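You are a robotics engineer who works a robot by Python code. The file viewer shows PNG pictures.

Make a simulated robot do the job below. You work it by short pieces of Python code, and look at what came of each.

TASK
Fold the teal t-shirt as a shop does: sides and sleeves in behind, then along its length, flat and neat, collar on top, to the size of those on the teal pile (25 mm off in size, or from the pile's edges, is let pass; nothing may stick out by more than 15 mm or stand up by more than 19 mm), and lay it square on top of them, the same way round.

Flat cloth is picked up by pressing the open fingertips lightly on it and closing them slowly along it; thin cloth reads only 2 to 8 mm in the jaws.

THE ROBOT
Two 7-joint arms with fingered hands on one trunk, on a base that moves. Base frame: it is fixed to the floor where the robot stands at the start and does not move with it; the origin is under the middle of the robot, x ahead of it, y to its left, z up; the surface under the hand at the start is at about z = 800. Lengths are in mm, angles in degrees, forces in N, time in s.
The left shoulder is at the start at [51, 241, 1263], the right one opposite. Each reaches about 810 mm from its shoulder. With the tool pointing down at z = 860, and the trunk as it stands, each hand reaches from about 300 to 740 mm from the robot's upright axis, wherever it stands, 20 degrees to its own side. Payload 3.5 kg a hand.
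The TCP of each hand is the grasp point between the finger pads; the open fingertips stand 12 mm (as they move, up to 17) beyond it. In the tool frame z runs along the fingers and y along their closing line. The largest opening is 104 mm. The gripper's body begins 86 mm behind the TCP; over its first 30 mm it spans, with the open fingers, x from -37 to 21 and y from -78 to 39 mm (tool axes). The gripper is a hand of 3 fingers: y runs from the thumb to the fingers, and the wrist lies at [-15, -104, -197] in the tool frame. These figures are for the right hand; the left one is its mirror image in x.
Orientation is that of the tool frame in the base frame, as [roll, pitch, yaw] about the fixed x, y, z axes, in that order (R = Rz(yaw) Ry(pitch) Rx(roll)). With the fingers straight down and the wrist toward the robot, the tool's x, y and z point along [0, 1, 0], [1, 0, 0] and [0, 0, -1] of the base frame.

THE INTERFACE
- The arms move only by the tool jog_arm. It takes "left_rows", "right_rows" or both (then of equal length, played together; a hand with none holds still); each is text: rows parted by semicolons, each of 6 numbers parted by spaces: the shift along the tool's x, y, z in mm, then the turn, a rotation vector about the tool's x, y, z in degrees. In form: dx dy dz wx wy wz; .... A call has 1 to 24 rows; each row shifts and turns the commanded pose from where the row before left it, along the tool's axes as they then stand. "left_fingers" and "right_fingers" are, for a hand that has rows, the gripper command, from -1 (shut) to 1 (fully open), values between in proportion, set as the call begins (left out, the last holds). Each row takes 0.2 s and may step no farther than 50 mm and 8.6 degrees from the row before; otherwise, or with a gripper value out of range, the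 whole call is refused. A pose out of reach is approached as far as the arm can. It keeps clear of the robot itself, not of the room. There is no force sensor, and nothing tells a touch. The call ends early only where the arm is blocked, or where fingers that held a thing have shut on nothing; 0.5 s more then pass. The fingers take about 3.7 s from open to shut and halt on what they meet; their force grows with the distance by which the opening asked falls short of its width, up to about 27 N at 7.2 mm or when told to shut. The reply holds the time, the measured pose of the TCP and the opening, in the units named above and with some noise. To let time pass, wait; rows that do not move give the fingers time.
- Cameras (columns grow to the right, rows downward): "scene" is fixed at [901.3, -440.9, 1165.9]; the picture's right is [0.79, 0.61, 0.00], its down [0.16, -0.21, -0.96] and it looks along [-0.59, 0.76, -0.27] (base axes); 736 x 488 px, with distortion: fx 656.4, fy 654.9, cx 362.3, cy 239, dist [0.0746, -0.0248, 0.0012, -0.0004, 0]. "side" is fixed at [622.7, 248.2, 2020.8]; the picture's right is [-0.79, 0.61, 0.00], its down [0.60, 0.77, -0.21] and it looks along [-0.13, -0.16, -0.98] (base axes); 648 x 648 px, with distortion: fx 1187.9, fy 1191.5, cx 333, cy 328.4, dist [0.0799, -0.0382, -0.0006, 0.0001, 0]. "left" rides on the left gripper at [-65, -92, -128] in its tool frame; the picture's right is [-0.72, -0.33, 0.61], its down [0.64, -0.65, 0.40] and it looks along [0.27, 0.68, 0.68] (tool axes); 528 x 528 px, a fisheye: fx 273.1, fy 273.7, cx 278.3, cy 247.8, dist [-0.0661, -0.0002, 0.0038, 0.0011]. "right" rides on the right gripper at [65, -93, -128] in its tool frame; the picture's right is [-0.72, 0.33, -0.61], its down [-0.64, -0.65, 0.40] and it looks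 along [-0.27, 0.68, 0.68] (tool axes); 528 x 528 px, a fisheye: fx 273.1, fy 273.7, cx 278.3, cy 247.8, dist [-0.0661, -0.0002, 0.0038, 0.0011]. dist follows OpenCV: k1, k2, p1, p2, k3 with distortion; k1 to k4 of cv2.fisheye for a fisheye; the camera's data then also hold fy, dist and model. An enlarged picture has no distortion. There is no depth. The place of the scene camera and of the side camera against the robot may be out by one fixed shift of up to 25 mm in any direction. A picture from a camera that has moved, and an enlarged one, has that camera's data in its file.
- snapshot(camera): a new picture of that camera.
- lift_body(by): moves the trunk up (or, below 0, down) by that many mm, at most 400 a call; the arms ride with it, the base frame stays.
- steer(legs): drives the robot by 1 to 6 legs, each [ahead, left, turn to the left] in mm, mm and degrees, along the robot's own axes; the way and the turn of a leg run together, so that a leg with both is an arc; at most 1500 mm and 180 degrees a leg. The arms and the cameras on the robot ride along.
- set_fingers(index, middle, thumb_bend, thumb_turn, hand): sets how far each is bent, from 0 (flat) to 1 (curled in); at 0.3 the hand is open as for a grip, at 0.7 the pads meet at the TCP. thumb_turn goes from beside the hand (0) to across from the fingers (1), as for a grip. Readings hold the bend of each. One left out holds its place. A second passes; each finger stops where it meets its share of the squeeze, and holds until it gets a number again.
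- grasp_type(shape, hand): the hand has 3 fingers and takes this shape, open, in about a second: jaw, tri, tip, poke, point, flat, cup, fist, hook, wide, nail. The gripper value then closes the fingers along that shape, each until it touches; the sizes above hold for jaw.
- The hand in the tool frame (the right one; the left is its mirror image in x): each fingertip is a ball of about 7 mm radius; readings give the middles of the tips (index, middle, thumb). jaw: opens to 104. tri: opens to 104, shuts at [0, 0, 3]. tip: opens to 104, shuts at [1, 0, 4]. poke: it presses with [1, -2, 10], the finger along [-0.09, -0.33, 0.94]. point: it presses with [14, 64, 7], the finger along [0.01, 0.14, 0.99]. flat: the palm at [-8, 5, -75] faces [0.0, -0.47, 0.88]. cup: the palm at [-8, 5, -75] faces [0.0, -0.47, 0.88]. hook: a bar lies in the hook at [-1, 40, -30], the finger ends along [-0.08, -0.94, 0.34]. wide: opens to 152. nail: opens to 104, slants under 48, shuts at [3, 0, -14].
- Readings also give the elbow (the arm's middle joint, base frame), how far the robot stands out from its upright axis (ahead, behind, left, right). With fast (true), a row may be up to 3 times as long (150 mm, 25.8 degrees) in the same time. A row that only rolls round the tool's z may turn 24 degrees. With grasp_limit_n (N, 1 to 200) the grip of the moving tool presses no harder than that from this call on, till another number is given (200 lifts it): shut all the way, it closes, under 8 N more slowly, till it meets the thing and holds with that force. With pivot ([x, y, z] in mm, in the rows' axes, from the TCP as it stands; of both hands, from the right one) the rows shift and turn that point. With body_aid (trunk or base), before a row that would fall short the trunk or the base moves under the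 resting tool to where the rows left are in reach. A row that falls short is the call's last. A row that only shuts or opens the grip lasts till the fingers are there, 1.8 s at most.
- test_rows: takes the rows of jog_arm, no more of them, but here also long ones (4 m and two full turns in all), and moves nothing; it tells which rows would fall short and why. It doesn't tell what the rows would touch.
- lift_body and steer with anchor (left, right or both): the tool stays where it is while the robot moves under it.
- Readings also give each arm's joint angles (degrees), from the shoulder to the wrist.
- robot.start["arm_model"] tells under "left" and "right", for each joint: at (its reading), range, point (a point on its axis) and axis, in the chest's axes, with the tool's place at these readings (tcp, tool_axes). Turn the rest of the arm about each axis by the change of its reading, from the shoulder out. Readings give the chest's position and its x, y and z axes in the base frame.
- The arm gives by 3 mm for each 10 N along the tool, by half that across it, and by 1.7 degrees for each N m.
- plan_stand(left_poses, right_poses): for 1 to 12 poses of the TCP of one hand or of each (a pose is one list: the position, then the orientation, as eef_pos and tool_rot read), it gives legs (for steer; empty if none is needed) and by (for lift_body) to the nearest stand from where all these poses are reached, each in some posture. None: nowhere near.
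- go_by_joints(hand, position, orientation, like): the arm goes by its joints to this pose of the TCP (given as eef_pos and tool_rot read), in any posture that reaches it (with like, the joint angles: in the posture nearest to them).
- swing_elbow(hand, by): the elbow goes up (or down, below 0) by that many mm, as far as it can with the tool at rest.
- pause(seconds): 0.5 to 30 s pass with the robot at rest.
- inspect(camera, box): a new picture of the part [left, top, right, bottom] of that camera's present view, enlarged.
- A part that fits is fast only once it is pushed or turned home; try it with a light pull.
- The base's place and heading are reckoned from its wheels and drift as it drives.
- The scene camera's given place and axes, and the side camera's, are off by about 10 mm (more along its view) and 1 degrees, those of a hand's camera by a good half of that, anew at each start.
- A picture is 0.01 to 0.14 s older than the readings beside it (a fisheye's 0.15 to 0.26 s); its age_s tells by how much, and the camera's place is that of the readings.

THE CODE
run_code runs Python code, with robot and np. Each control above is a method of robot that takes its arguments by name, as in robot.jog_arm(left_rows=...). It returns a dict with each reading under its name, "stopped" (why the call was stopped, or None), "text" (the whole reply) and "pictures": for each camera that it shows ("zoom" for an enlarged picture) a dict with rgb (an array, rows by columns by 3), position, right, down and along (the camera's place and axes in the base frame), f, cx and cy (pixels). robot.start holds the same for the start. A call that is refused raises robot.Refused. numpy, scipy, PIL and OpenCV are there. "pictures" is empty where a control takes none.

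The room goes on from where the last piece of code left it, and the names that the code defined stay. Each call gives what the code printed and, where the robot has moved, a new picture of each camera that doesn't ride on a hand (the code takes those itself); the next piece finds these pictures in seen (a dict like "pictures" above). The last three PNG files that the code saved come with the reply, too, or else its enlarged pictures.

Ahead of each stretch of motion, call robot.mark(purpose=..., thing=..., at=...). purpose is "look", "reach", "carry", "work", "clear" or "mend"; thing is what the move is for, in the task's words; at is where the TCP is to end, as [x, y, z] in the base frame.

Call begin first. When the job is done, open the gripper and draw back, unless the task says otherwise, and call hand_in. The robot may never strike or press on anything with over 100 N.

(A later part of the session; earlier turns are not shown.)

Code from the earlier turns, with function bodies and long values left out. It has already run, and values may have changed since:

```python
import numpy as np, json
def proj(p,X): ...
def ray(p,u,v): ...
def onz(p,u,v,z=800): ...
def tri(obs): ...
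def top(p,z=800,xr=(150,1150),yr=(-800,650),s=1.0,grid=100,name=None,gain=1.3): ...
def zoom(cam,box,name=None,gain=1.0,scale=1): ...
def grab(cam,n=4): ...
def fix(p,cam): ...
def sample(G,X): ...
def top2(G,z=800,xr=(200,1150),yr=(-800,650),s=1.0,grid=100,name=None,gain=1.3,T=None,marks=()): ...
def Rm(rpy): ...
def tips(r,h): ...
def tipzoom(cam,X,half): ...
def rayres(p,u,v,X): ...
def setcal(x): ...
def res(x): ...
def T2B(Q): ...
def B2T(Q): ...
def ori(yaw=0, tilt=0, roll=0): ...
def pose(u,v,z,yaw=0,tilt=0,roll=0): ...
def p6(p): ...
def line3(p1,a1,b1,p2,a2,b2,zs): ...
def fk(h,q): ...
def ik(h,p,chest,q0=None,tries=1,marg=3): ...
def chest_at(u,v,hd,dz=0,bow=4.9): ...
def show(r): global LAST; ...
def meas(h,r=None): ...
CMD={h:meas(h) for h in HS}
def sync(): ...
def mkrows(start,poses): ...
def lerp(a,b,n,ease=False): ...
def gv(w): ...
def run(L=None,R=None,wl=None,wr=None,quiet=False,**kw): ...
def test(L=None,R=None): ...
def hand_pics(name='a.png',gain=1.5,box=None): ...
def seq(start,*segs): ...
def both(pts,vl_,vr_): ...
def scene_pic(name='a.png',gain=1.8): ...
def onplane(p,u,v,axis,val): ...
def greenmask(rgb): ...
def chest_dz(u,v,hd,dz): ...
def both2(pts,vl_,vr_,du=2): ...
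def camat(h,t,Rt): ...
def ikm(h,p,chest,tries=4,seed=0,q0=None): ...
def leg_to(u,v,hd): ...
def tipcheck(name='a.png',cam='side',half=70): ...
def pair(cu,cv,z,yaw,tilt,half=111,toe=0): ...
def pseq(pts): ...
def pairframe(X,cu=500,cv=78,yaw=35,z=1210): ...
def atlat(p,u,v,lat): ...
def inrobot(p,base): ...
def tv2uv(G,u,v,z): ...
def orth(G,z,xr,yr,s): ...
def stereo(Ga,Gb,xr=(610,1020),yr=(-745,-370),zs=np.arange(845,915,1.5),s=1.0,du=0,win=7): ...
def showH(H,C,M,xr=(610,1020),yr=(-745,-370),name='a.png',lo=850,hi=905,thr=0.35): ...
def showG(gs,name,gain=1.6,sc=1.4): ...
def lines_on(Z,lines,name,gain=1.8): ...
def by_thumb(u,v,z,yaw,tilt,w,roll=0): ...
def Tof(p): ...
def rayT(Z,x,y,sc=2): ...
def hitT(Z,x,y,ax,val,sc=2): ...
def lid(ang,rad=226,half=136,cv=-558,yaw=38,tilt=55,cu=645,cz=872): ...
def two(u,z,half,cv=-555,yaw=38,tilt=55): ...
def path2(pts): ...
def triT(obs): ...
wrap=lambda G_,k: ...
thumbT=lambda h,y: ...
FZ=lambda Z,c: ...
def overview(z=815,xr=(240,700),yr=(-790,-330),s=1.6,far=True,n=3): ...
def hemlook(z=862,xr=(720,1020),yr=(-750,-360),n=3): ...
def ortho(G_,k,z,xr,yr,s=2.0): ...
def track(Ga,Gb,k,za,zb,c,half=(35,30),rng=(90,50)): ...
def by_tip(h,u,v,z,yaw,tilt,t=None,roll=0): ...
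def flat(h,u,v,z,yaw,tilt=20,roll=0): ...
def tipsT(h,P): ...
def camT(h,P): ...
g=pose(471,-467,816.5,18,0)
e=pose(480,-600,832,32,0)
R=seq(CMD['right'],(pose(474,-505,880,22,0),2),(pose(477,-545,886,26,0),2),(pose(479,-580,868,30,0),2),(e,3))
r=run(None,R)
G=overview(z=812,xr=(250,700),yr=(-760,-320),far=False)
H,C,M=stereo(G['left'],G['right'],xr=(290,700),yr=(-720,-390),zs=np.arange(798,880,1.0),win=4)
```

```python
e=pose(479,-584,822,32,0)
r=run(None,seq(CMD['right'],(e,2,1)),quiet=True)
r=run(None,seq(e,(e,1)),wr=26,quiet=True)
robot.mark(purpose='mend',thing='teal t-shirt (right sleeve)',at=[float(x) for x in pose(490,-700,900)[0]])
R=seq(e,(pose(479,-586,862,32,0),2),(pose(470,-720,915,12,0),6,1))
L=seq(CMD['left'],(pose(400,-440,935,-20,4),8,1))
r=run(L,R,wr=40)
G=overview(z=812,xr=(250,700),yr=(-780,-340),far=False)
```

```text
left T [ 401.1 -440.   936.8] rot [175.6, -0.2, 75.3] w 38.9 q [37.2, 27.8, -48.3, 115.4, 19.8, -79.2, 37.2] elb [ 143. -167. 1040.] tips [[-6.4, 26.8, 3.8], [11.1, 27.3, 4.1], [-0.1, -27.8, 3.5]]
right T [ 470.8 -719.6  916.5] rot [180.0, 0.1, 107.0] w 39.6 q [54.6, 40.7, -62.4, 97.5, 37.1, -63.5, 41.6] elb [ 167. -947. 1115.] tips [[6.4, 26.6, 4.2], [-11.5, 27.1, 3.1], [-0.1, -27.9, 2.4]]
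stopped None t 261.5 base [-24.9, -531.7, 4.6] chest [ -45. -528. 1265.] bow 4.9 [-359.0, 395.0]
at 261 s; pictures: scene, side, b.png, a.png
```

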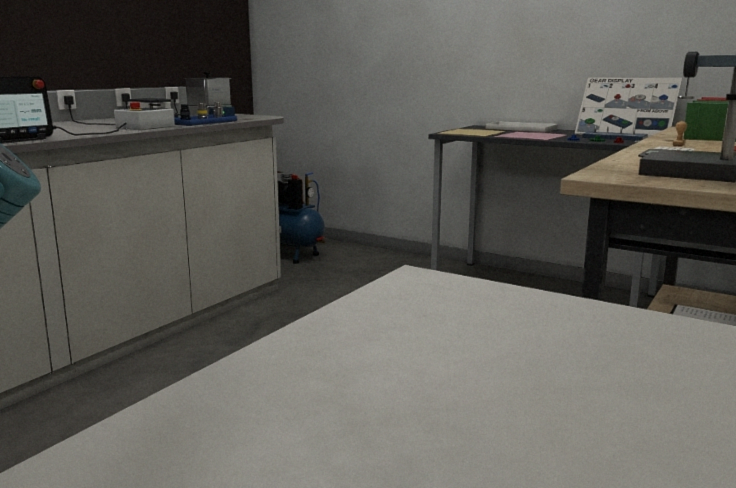

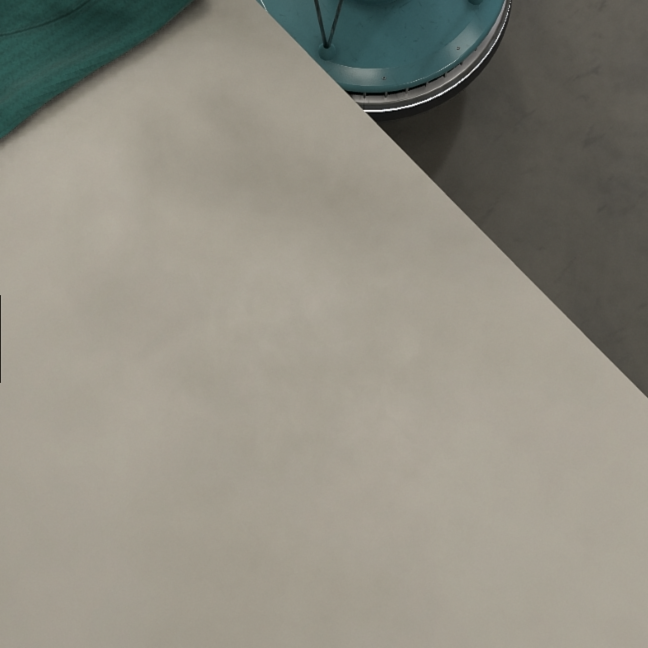

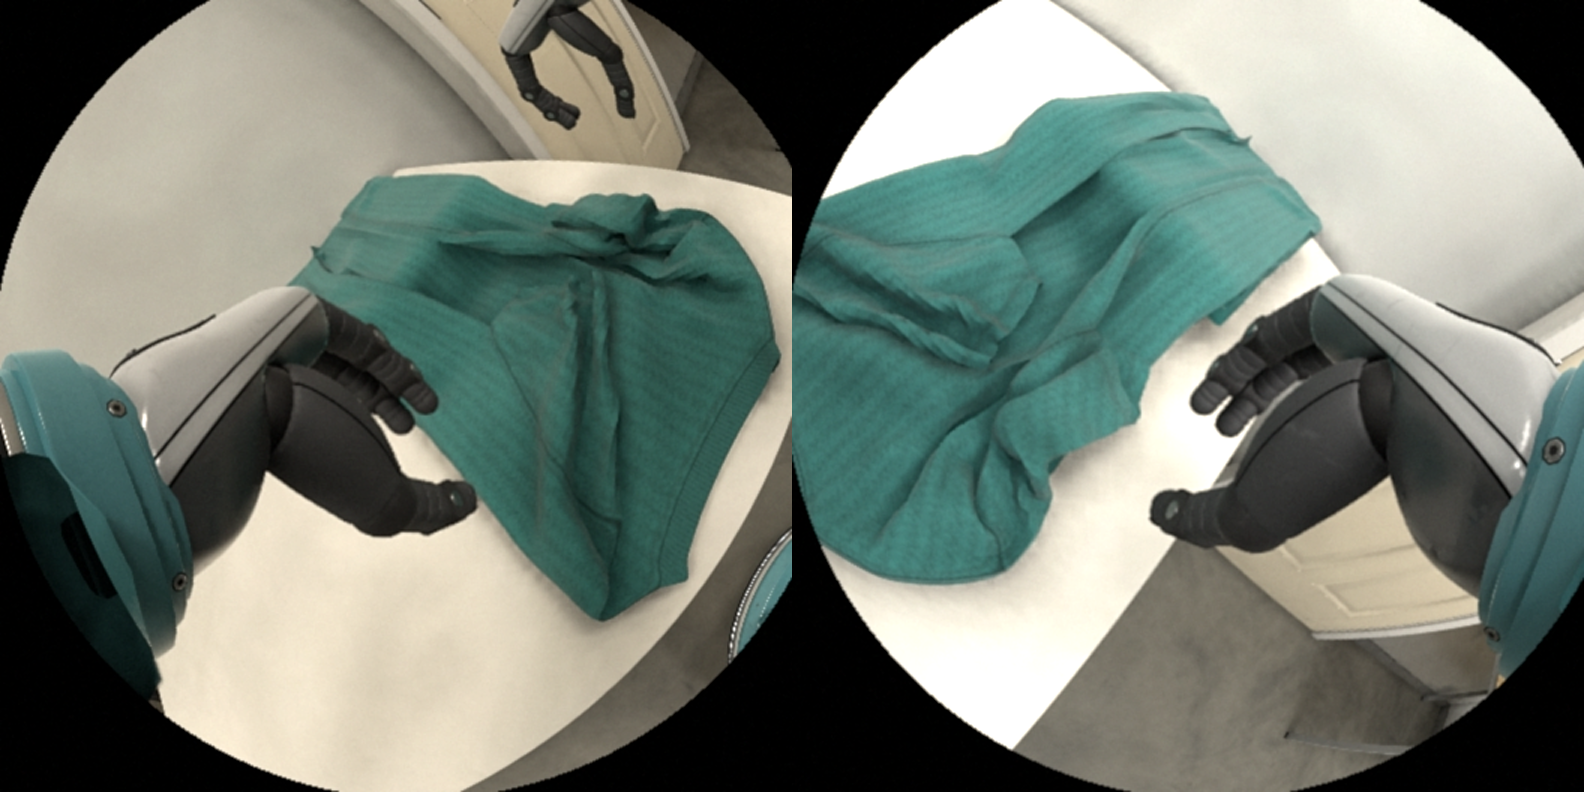

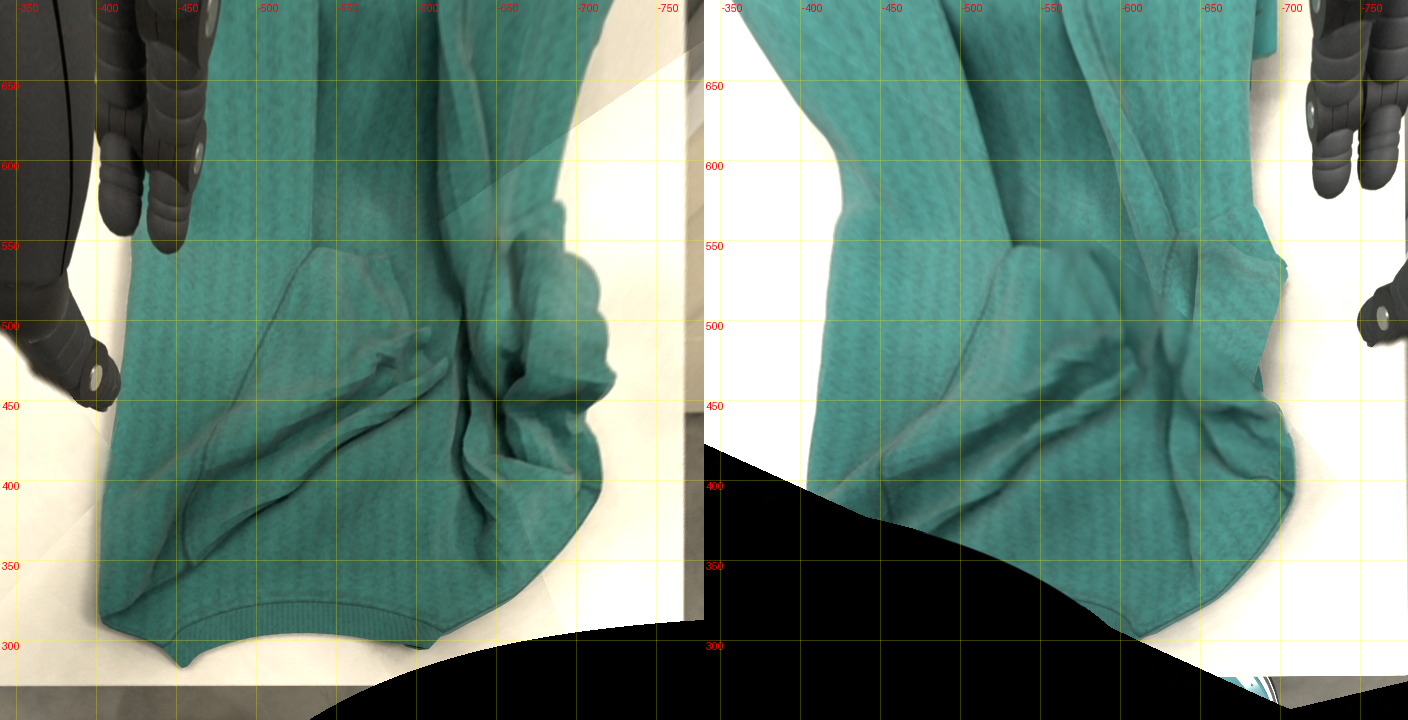

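```python
ZR=zoom('right',[90,190,250,390],'a.png',1.7,2)
ZL=zoom('left',[340,110,490,260],'b.png',1.9,2)
H,C,M=stereo(G['left'],G['right'],xr=(340,640),yr=(-730,-390),zs=np.arange(798,870,1.0),win=4)
showH(H,C,M,xr=(340,640),yr=(-730,-390),name='c.png',lo=800,hi=850)
```

```text
at 261 s; pictures: a.png, b.png, c.png
```

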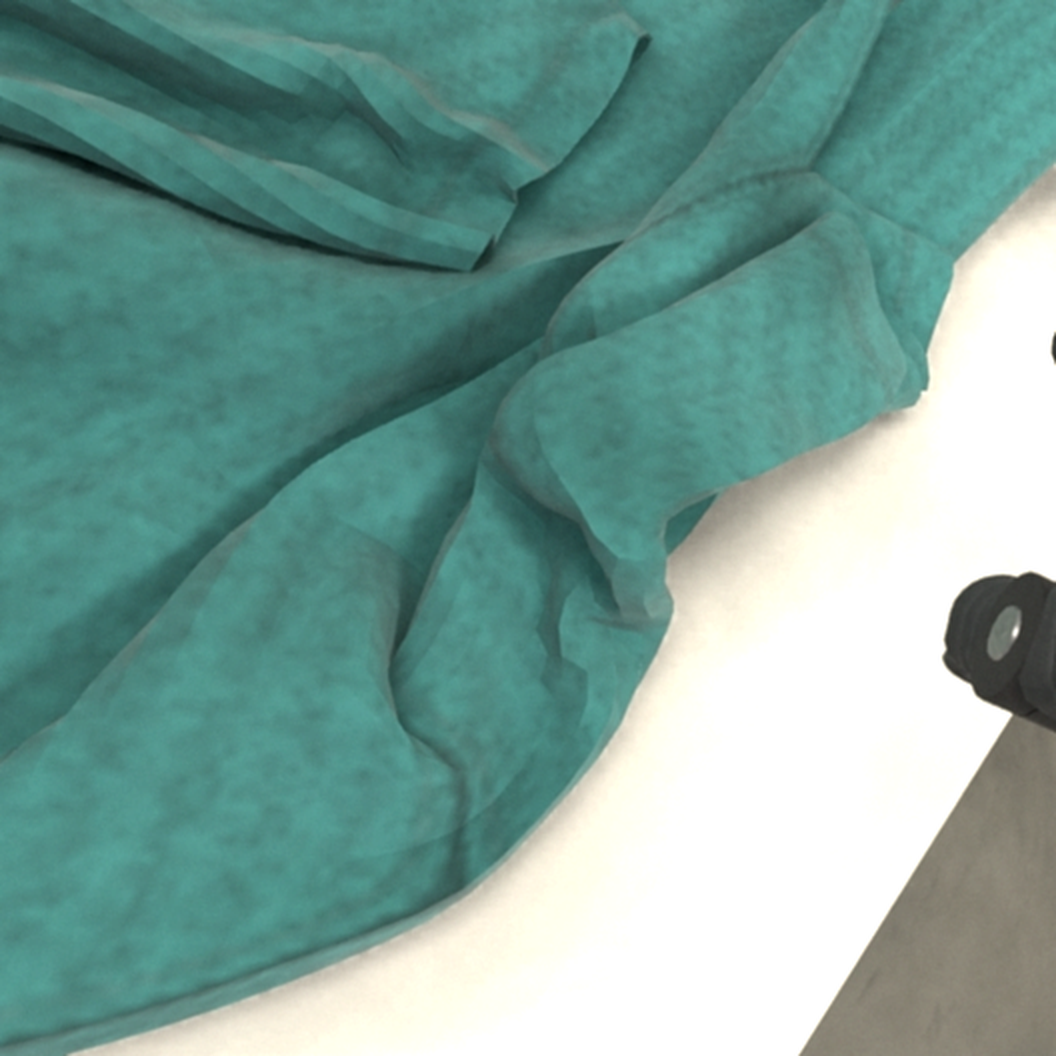

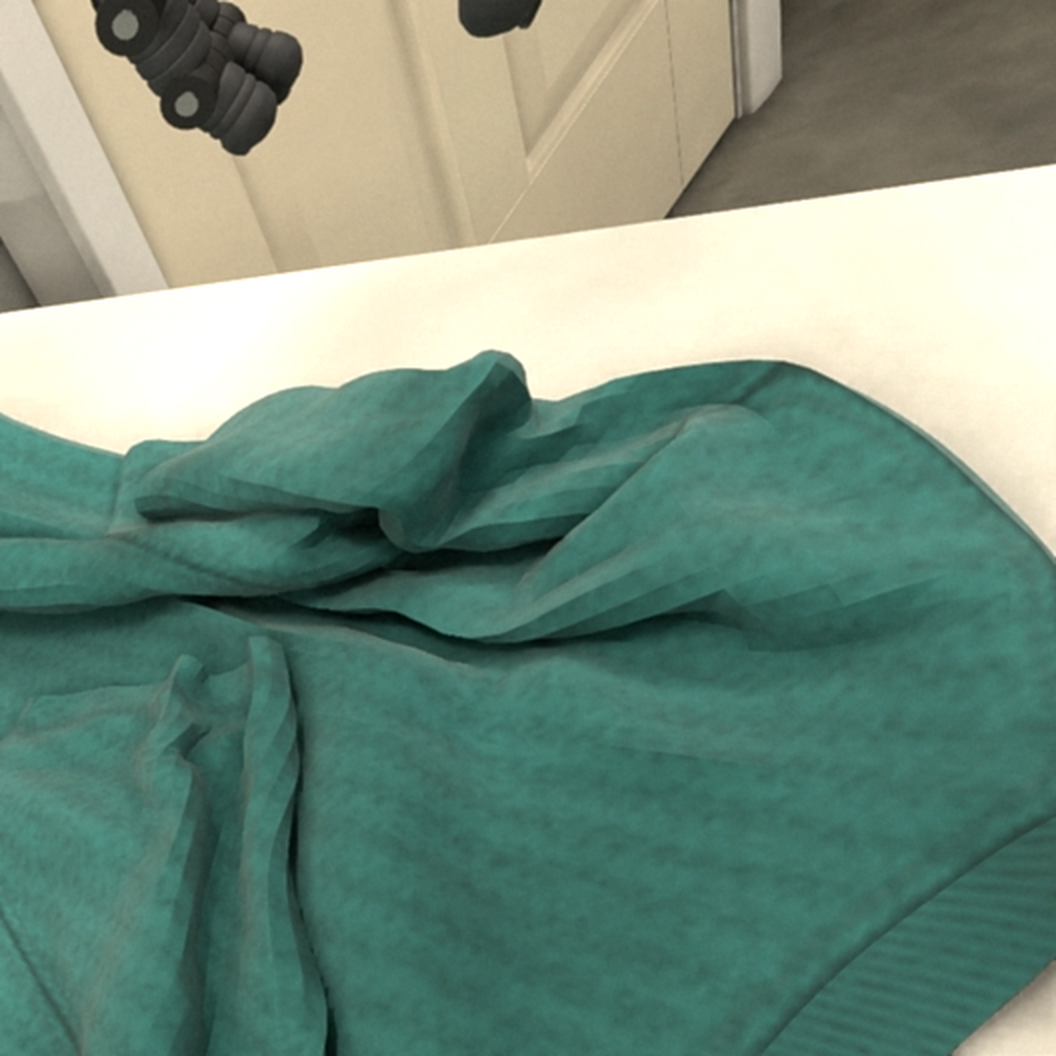

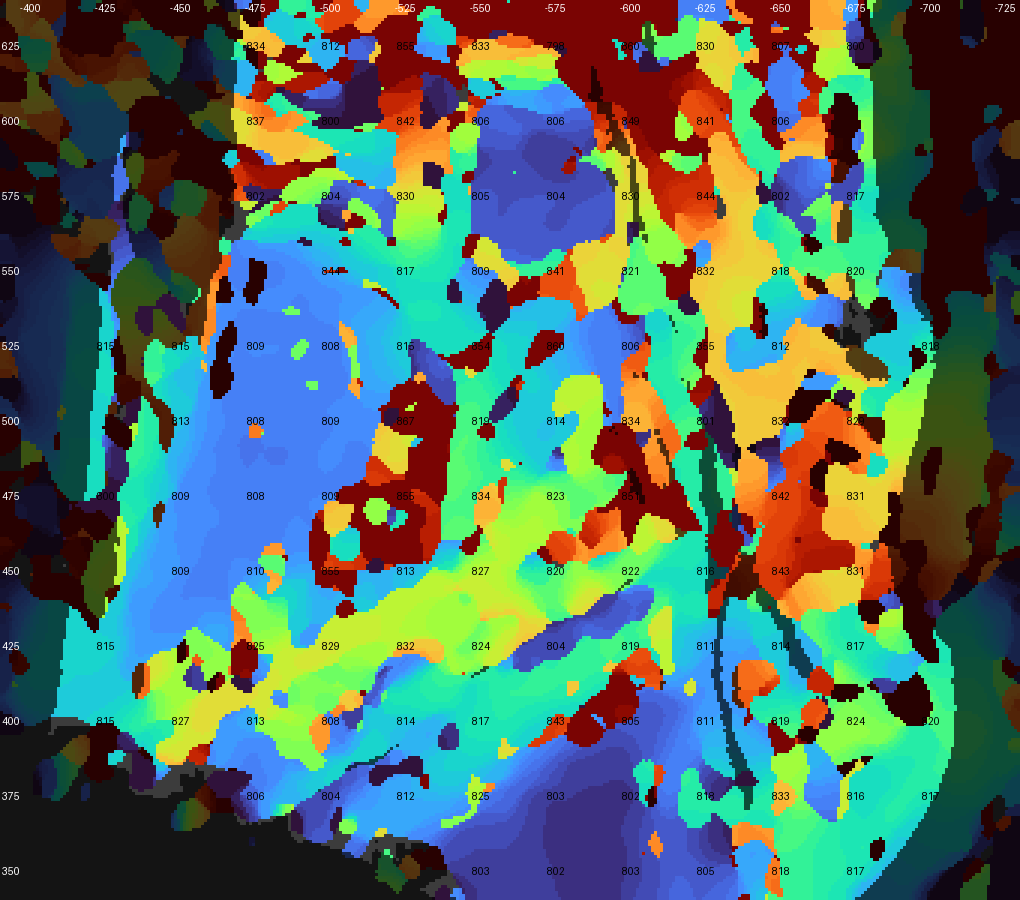

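```python
def by_fing(u,v,z,yaw,w,tilt=0):
    p,Rr=pose(u,v,z,yaw,tilt); return (p-Rr@np.array([0,w/2+7.5,0]),Rr)
la=by_fing(438,-470,815.5,-17,66); lb=by_fing(438,-470,815.5,-17,92)
ra=by_fing(497,-556,816,24,40); rb=by_fing(497,-556,816,24,86)
print(Tof(la),Tof(lb),Tof(ra),Tof(rb),camT('left',la),camT('right',ra),camT('left',lb),camT('right',rb))
up=lambda P,d:(P[0]+np.array([0,0,d]),P[1])
L=seq(CMD['left'],(up(la,45),6,1),(la,3,1)); R=seq(CMD['right'],(up(ra,45),6,1),(ra,3,1))
L2=seq(la,(lb,5),(lb,3)); R2=seq(ra,(rb,8))
test(L+L2,R+R2)
```

```text
[ 399.3 -458.2  815.5] [ 386.8 -454.4  815.5] [ 471.9 -567.2  816. ] [ 450.9 -576.5  816. ] [ 292. -493.  944.] [ 361. -545.  944.] [ 280. -490.  944.] [ 340. -555.  944.]
every row is in reach
left fingertips at the last pose, as now bent (base frame): [[453.0, -428.0, 813.0], [456.0, -411.0, 813.0], [400.0, -411.0, 814.0]]
right fingertips at the last pose, as now bent (base frame): [[522.0, -515.0, 814.0], [531.0, -530.0, 814.0], [477.0, -547.0, 815.0]]
at 261 s; pictures: scene, side
```

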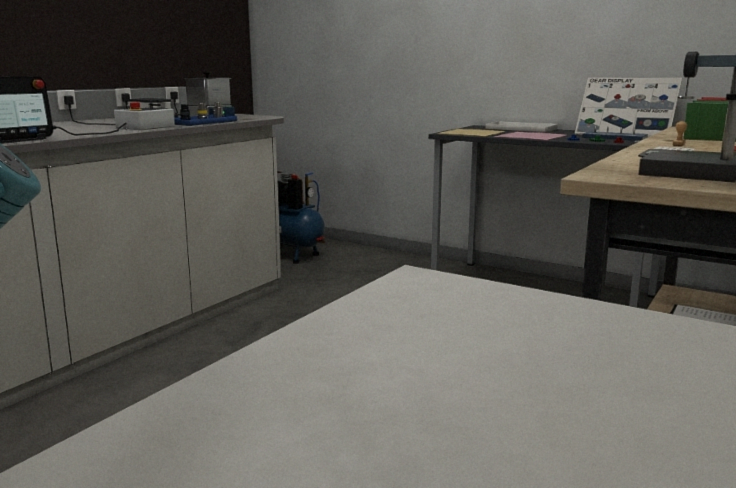

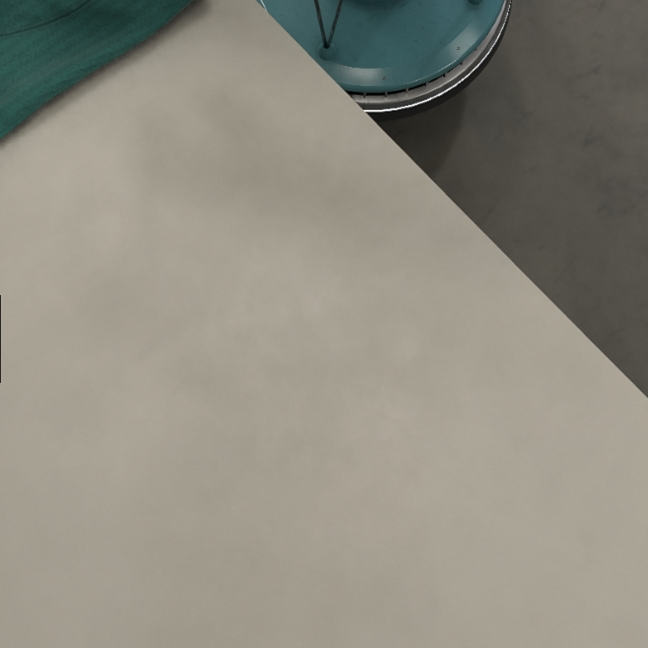

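```python
robot.mark(purpose='mend',thing='teal t-shirt (spread the left sleeve flat)',at=[float(x) for x in ra[0]])
r=run(L,R,wl=66,wr=40)
ps=hand_pics('a.png',1.6)
```

```text
left T [ 400.9 -457.9  817.1] rot [179.8, -0.1, 78.2] w 64.3 q [31.7, 21.5, -54.1, 96.5, 10.9, -65.7, 40.0] elb [ 123. -200. 1012.] tips [[-6.3, 39.7, 3.5], [11.1, 40.6, 3.6], [-0.1, -41.0, 2.5]]
right T [ 473.  -566.4  818. ] rot [-179.9, 0.1, 119.2] w 39.6 q [52.5, 15.7, -71.0, 72.9, 28.3, -51.4, 37.1] elb [ 199. -825. 1069.] tips [[6.4, 26.6, 4.2], [-11.5, 27.1, 3.1], [-0.1, -27.9, 2.4]]
stopped None t 263.9 base [-24.9, -531.7, 4.6] chest [ -44. -528. 1264.] bow 4.9 [-359.0, 395.0]
at 264 s; pictures: scene, side, a.png
```

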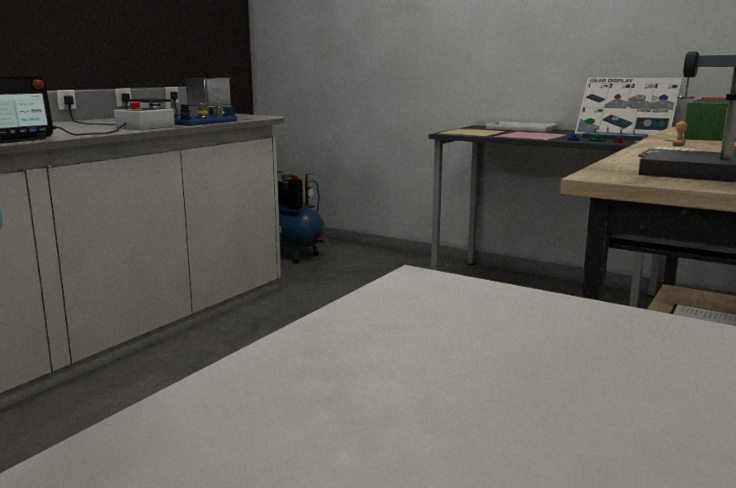

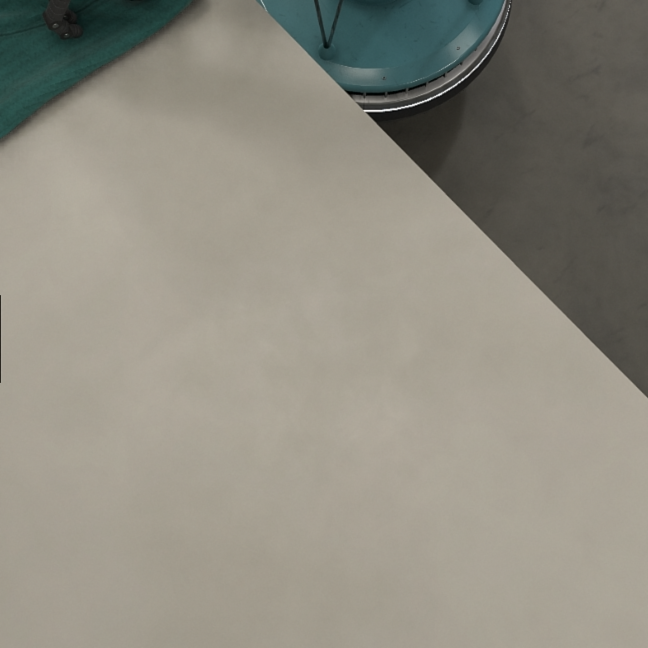

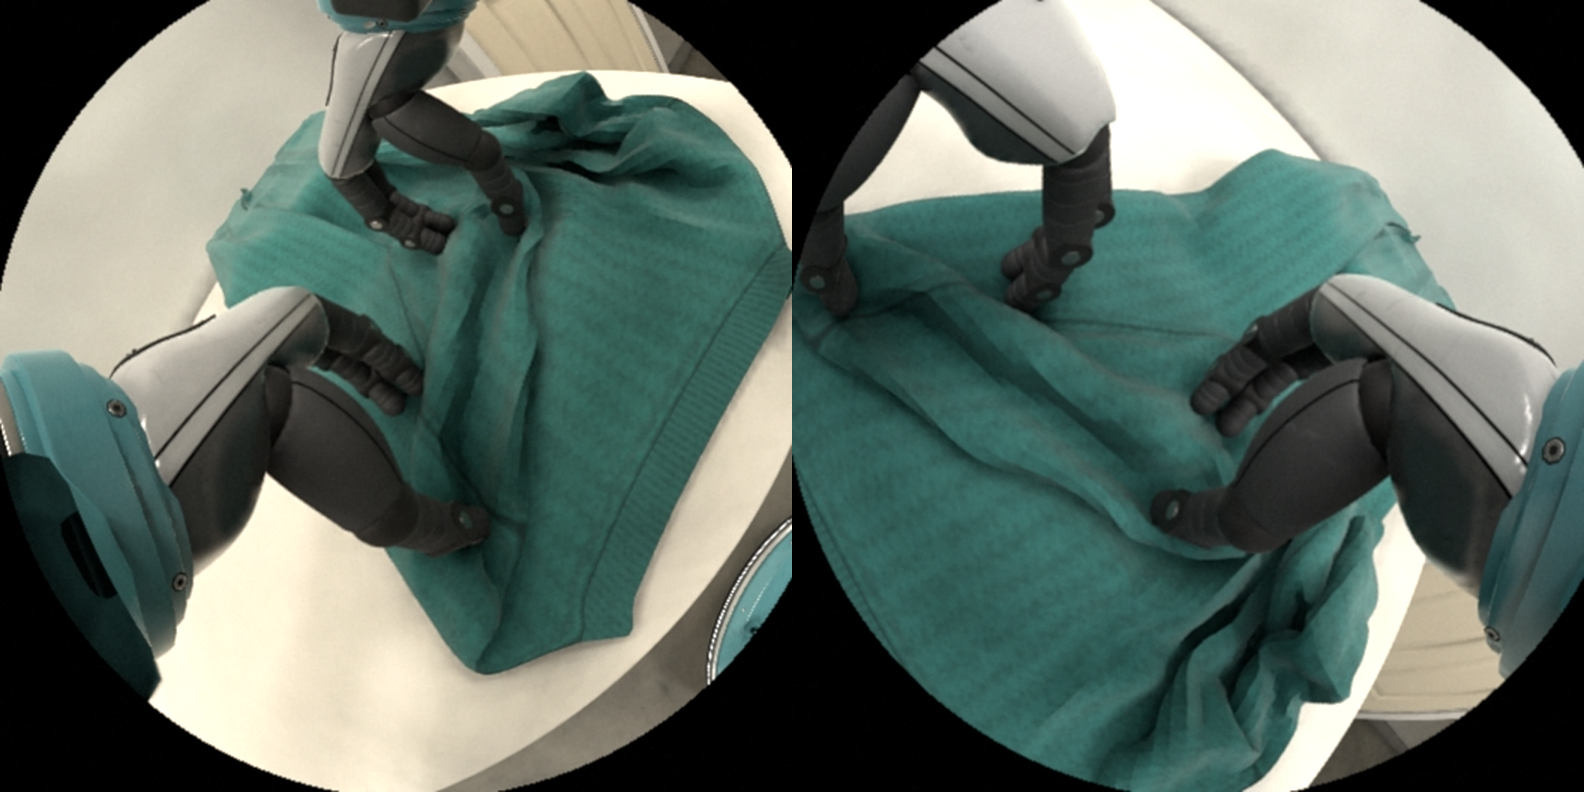

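```python
lb=by_fing(438,-470,815.0,-17,92,2); rb=by_fing(497,-556,815.0,24,86,2)
L2=seq(la,(lb,5),(lb,3)); R2=seq(ra,(rb,8))
r=run(L2,R2,wl=93,wr=87)
ps=hand_pics('a.png',1.6)
```

```text
left T [ 388.3 -453.4  815.2] rot [177.9, -0.1, 78.2] w 89.5 q [28.7, 23.4, -54.1, 100.0, 7.9, -64.5, 41.7] elb [ 109. -190. 1008.] tips [[-7.0, 53.1, 3.6], [10.7, 53.0, 4.4], [-1.6, -54.4, 2.0]]
right T [ 452.4 -575.6  815.1] rot [177.9, -0.2, 119.1] w 72.5 q [49.4, 20.3, -71.7, 80.9, 23.5, -51.1, 42.0] elb [ 184. -849. 1061.] tips [[6.6, 42.7, 3.6], [-11.1, 46.7, 4.6], [0.2, -41.0, 3.1]]
stopped None t 265.9 base [-24.9, -531.7, 4.6] chest [ -44. -528. 1265.] bow 4.9 [-359.0, 395.0]
at 266 s; pictures: scene, side, a.png
```

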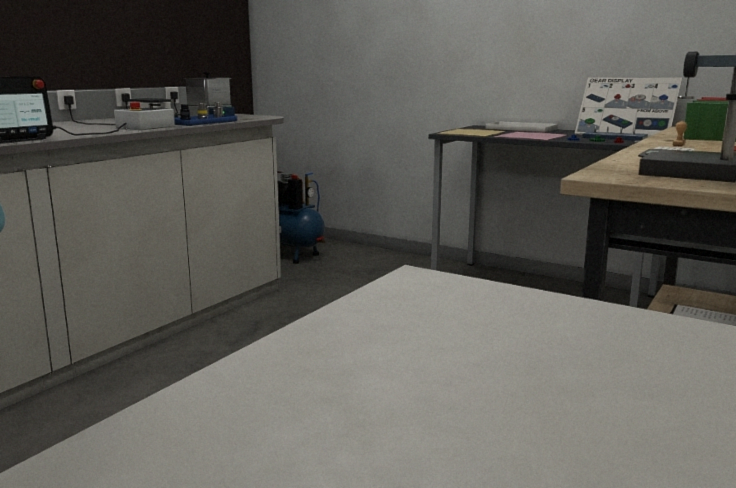

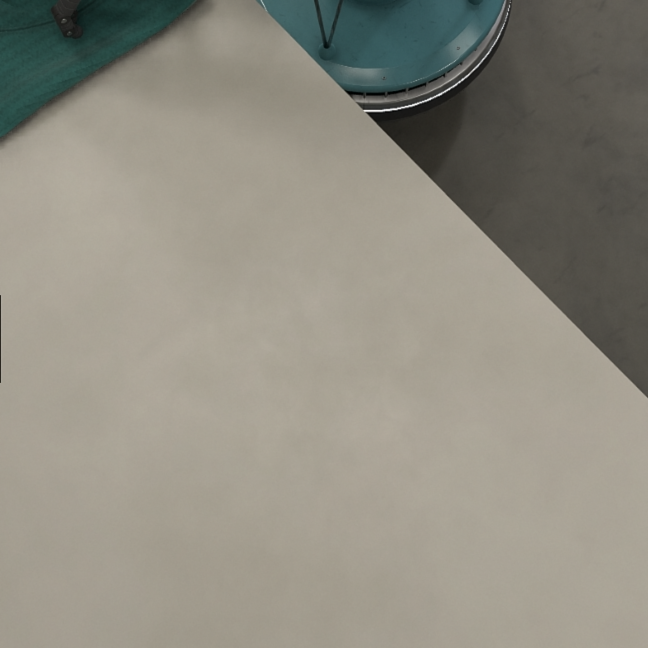

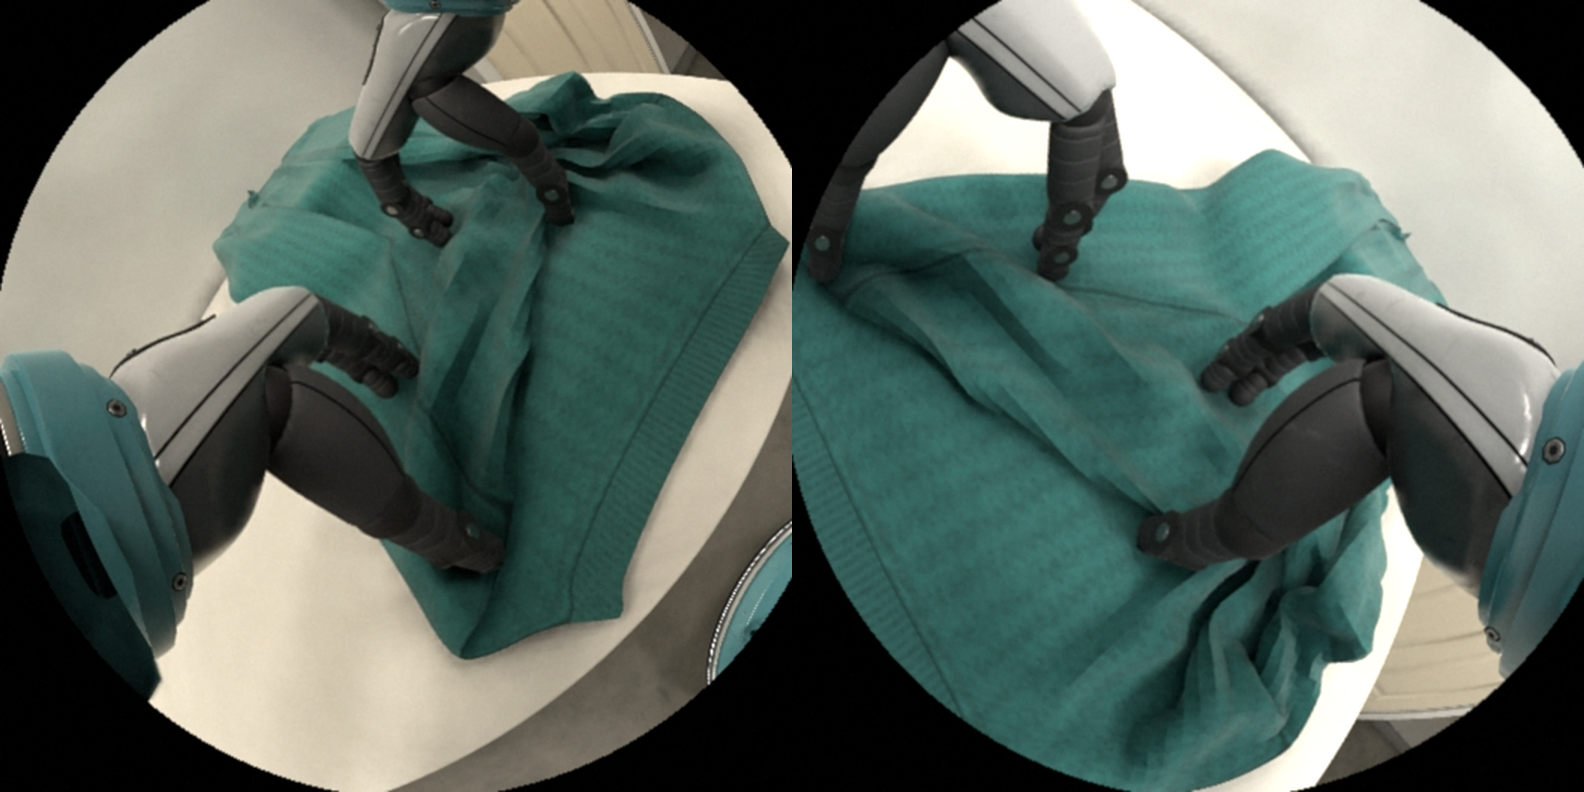

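```python
robot.mark(purpose='mend',thing='teal t-shirt (right sleeve)',at=[float(x) for x in pose(440,-715,915)[0]])
R=seq(CMD['right'],(up(rb,40),2),(pose(440,-715,918,12,0),6,1))
L=seq(CMD['left'],(up(lb,40),2),(pose(400,-425,935,-20,2),6,1))
r=run(L,R,wr=76,quiet=True)
G=overview(z=812,xr=(250,700),yr=(-780,-340),far=False)
H,C,M=stereo(G['left'],G['right'],xr=(320,640),yr=(-730,-390),zs=np.arange(798,870,1.0),win=4)
showH(H,C,M,xr=(320,640),yr=(-730,-390),name='c.png',lo=800,hi=850)
```

```text
at 268 s; pictures: scene, side, b.png, a.png, c.png
```

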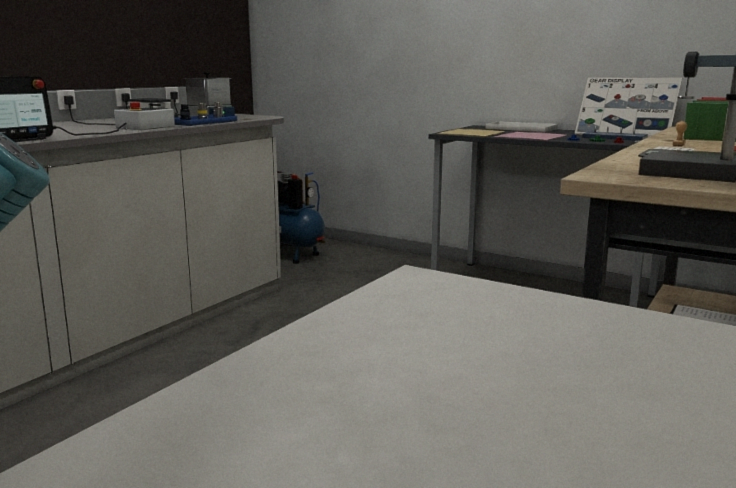

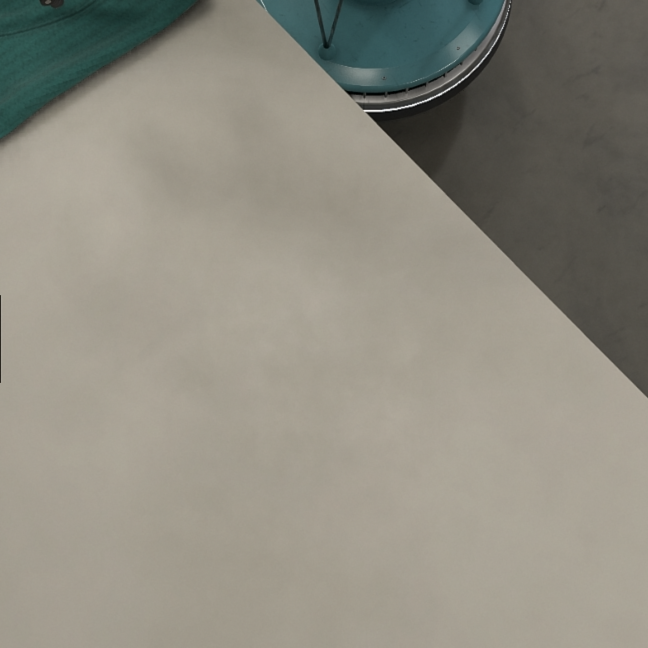

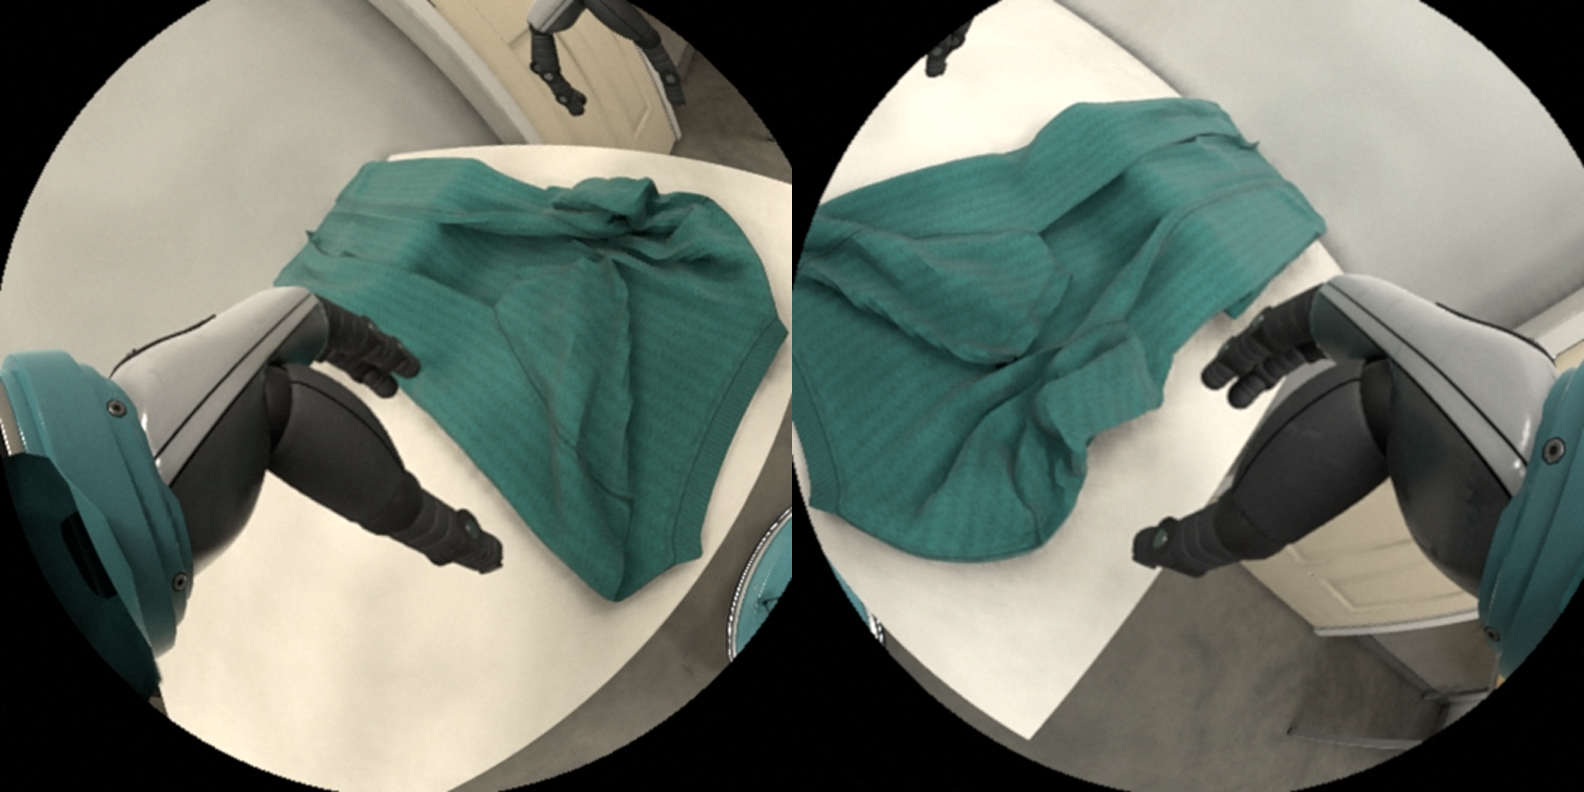

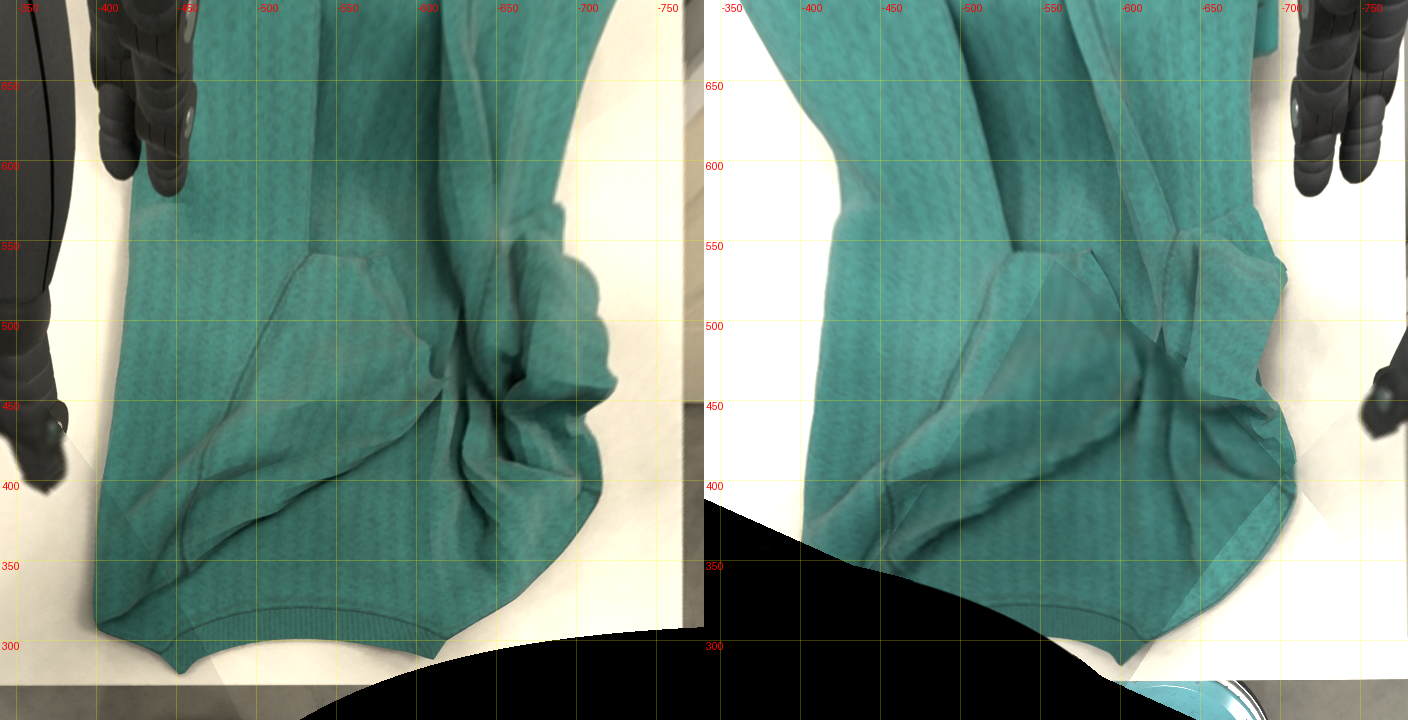

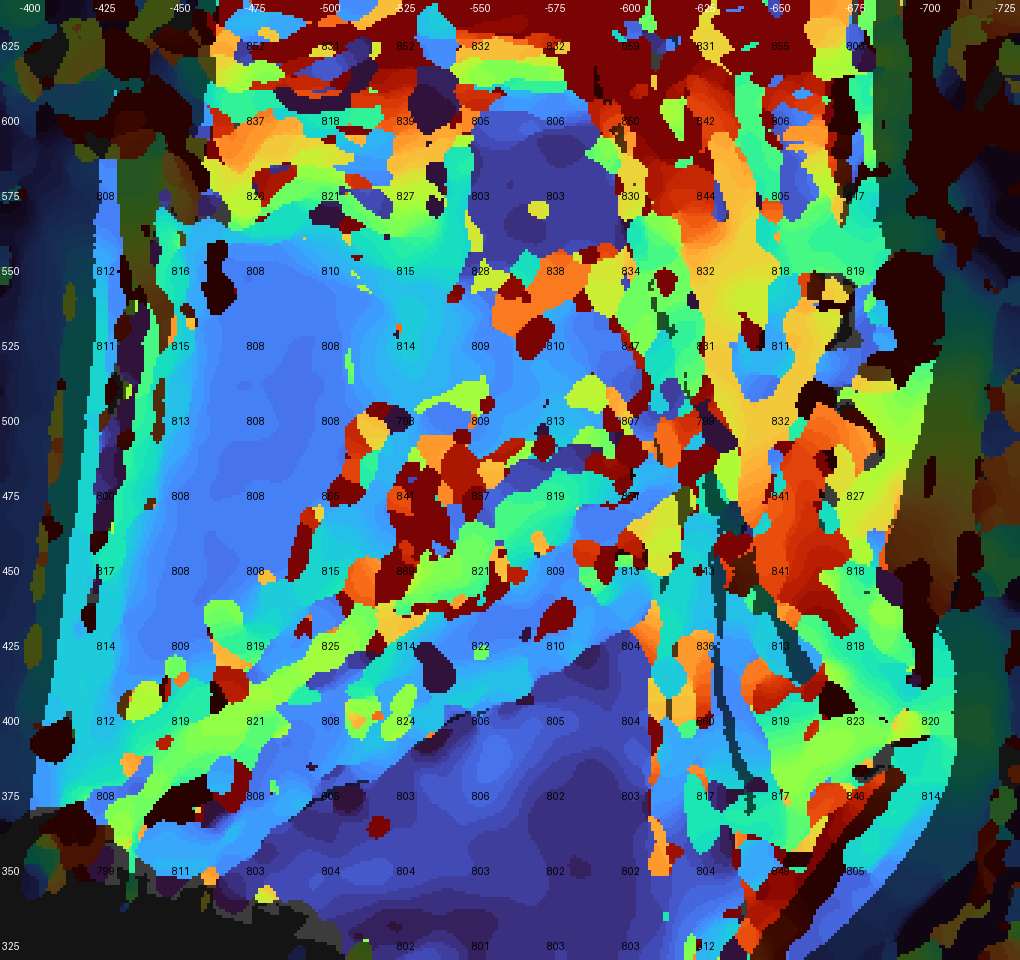

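```python
ZR=zoom('right',[175,205,265,295],'a.png',1.8,2)
ZL=zoom('left',[355,100,445,170],'b.png',2.0,2)
```

```text
at 268 s; pictures: a.png, b.png
```

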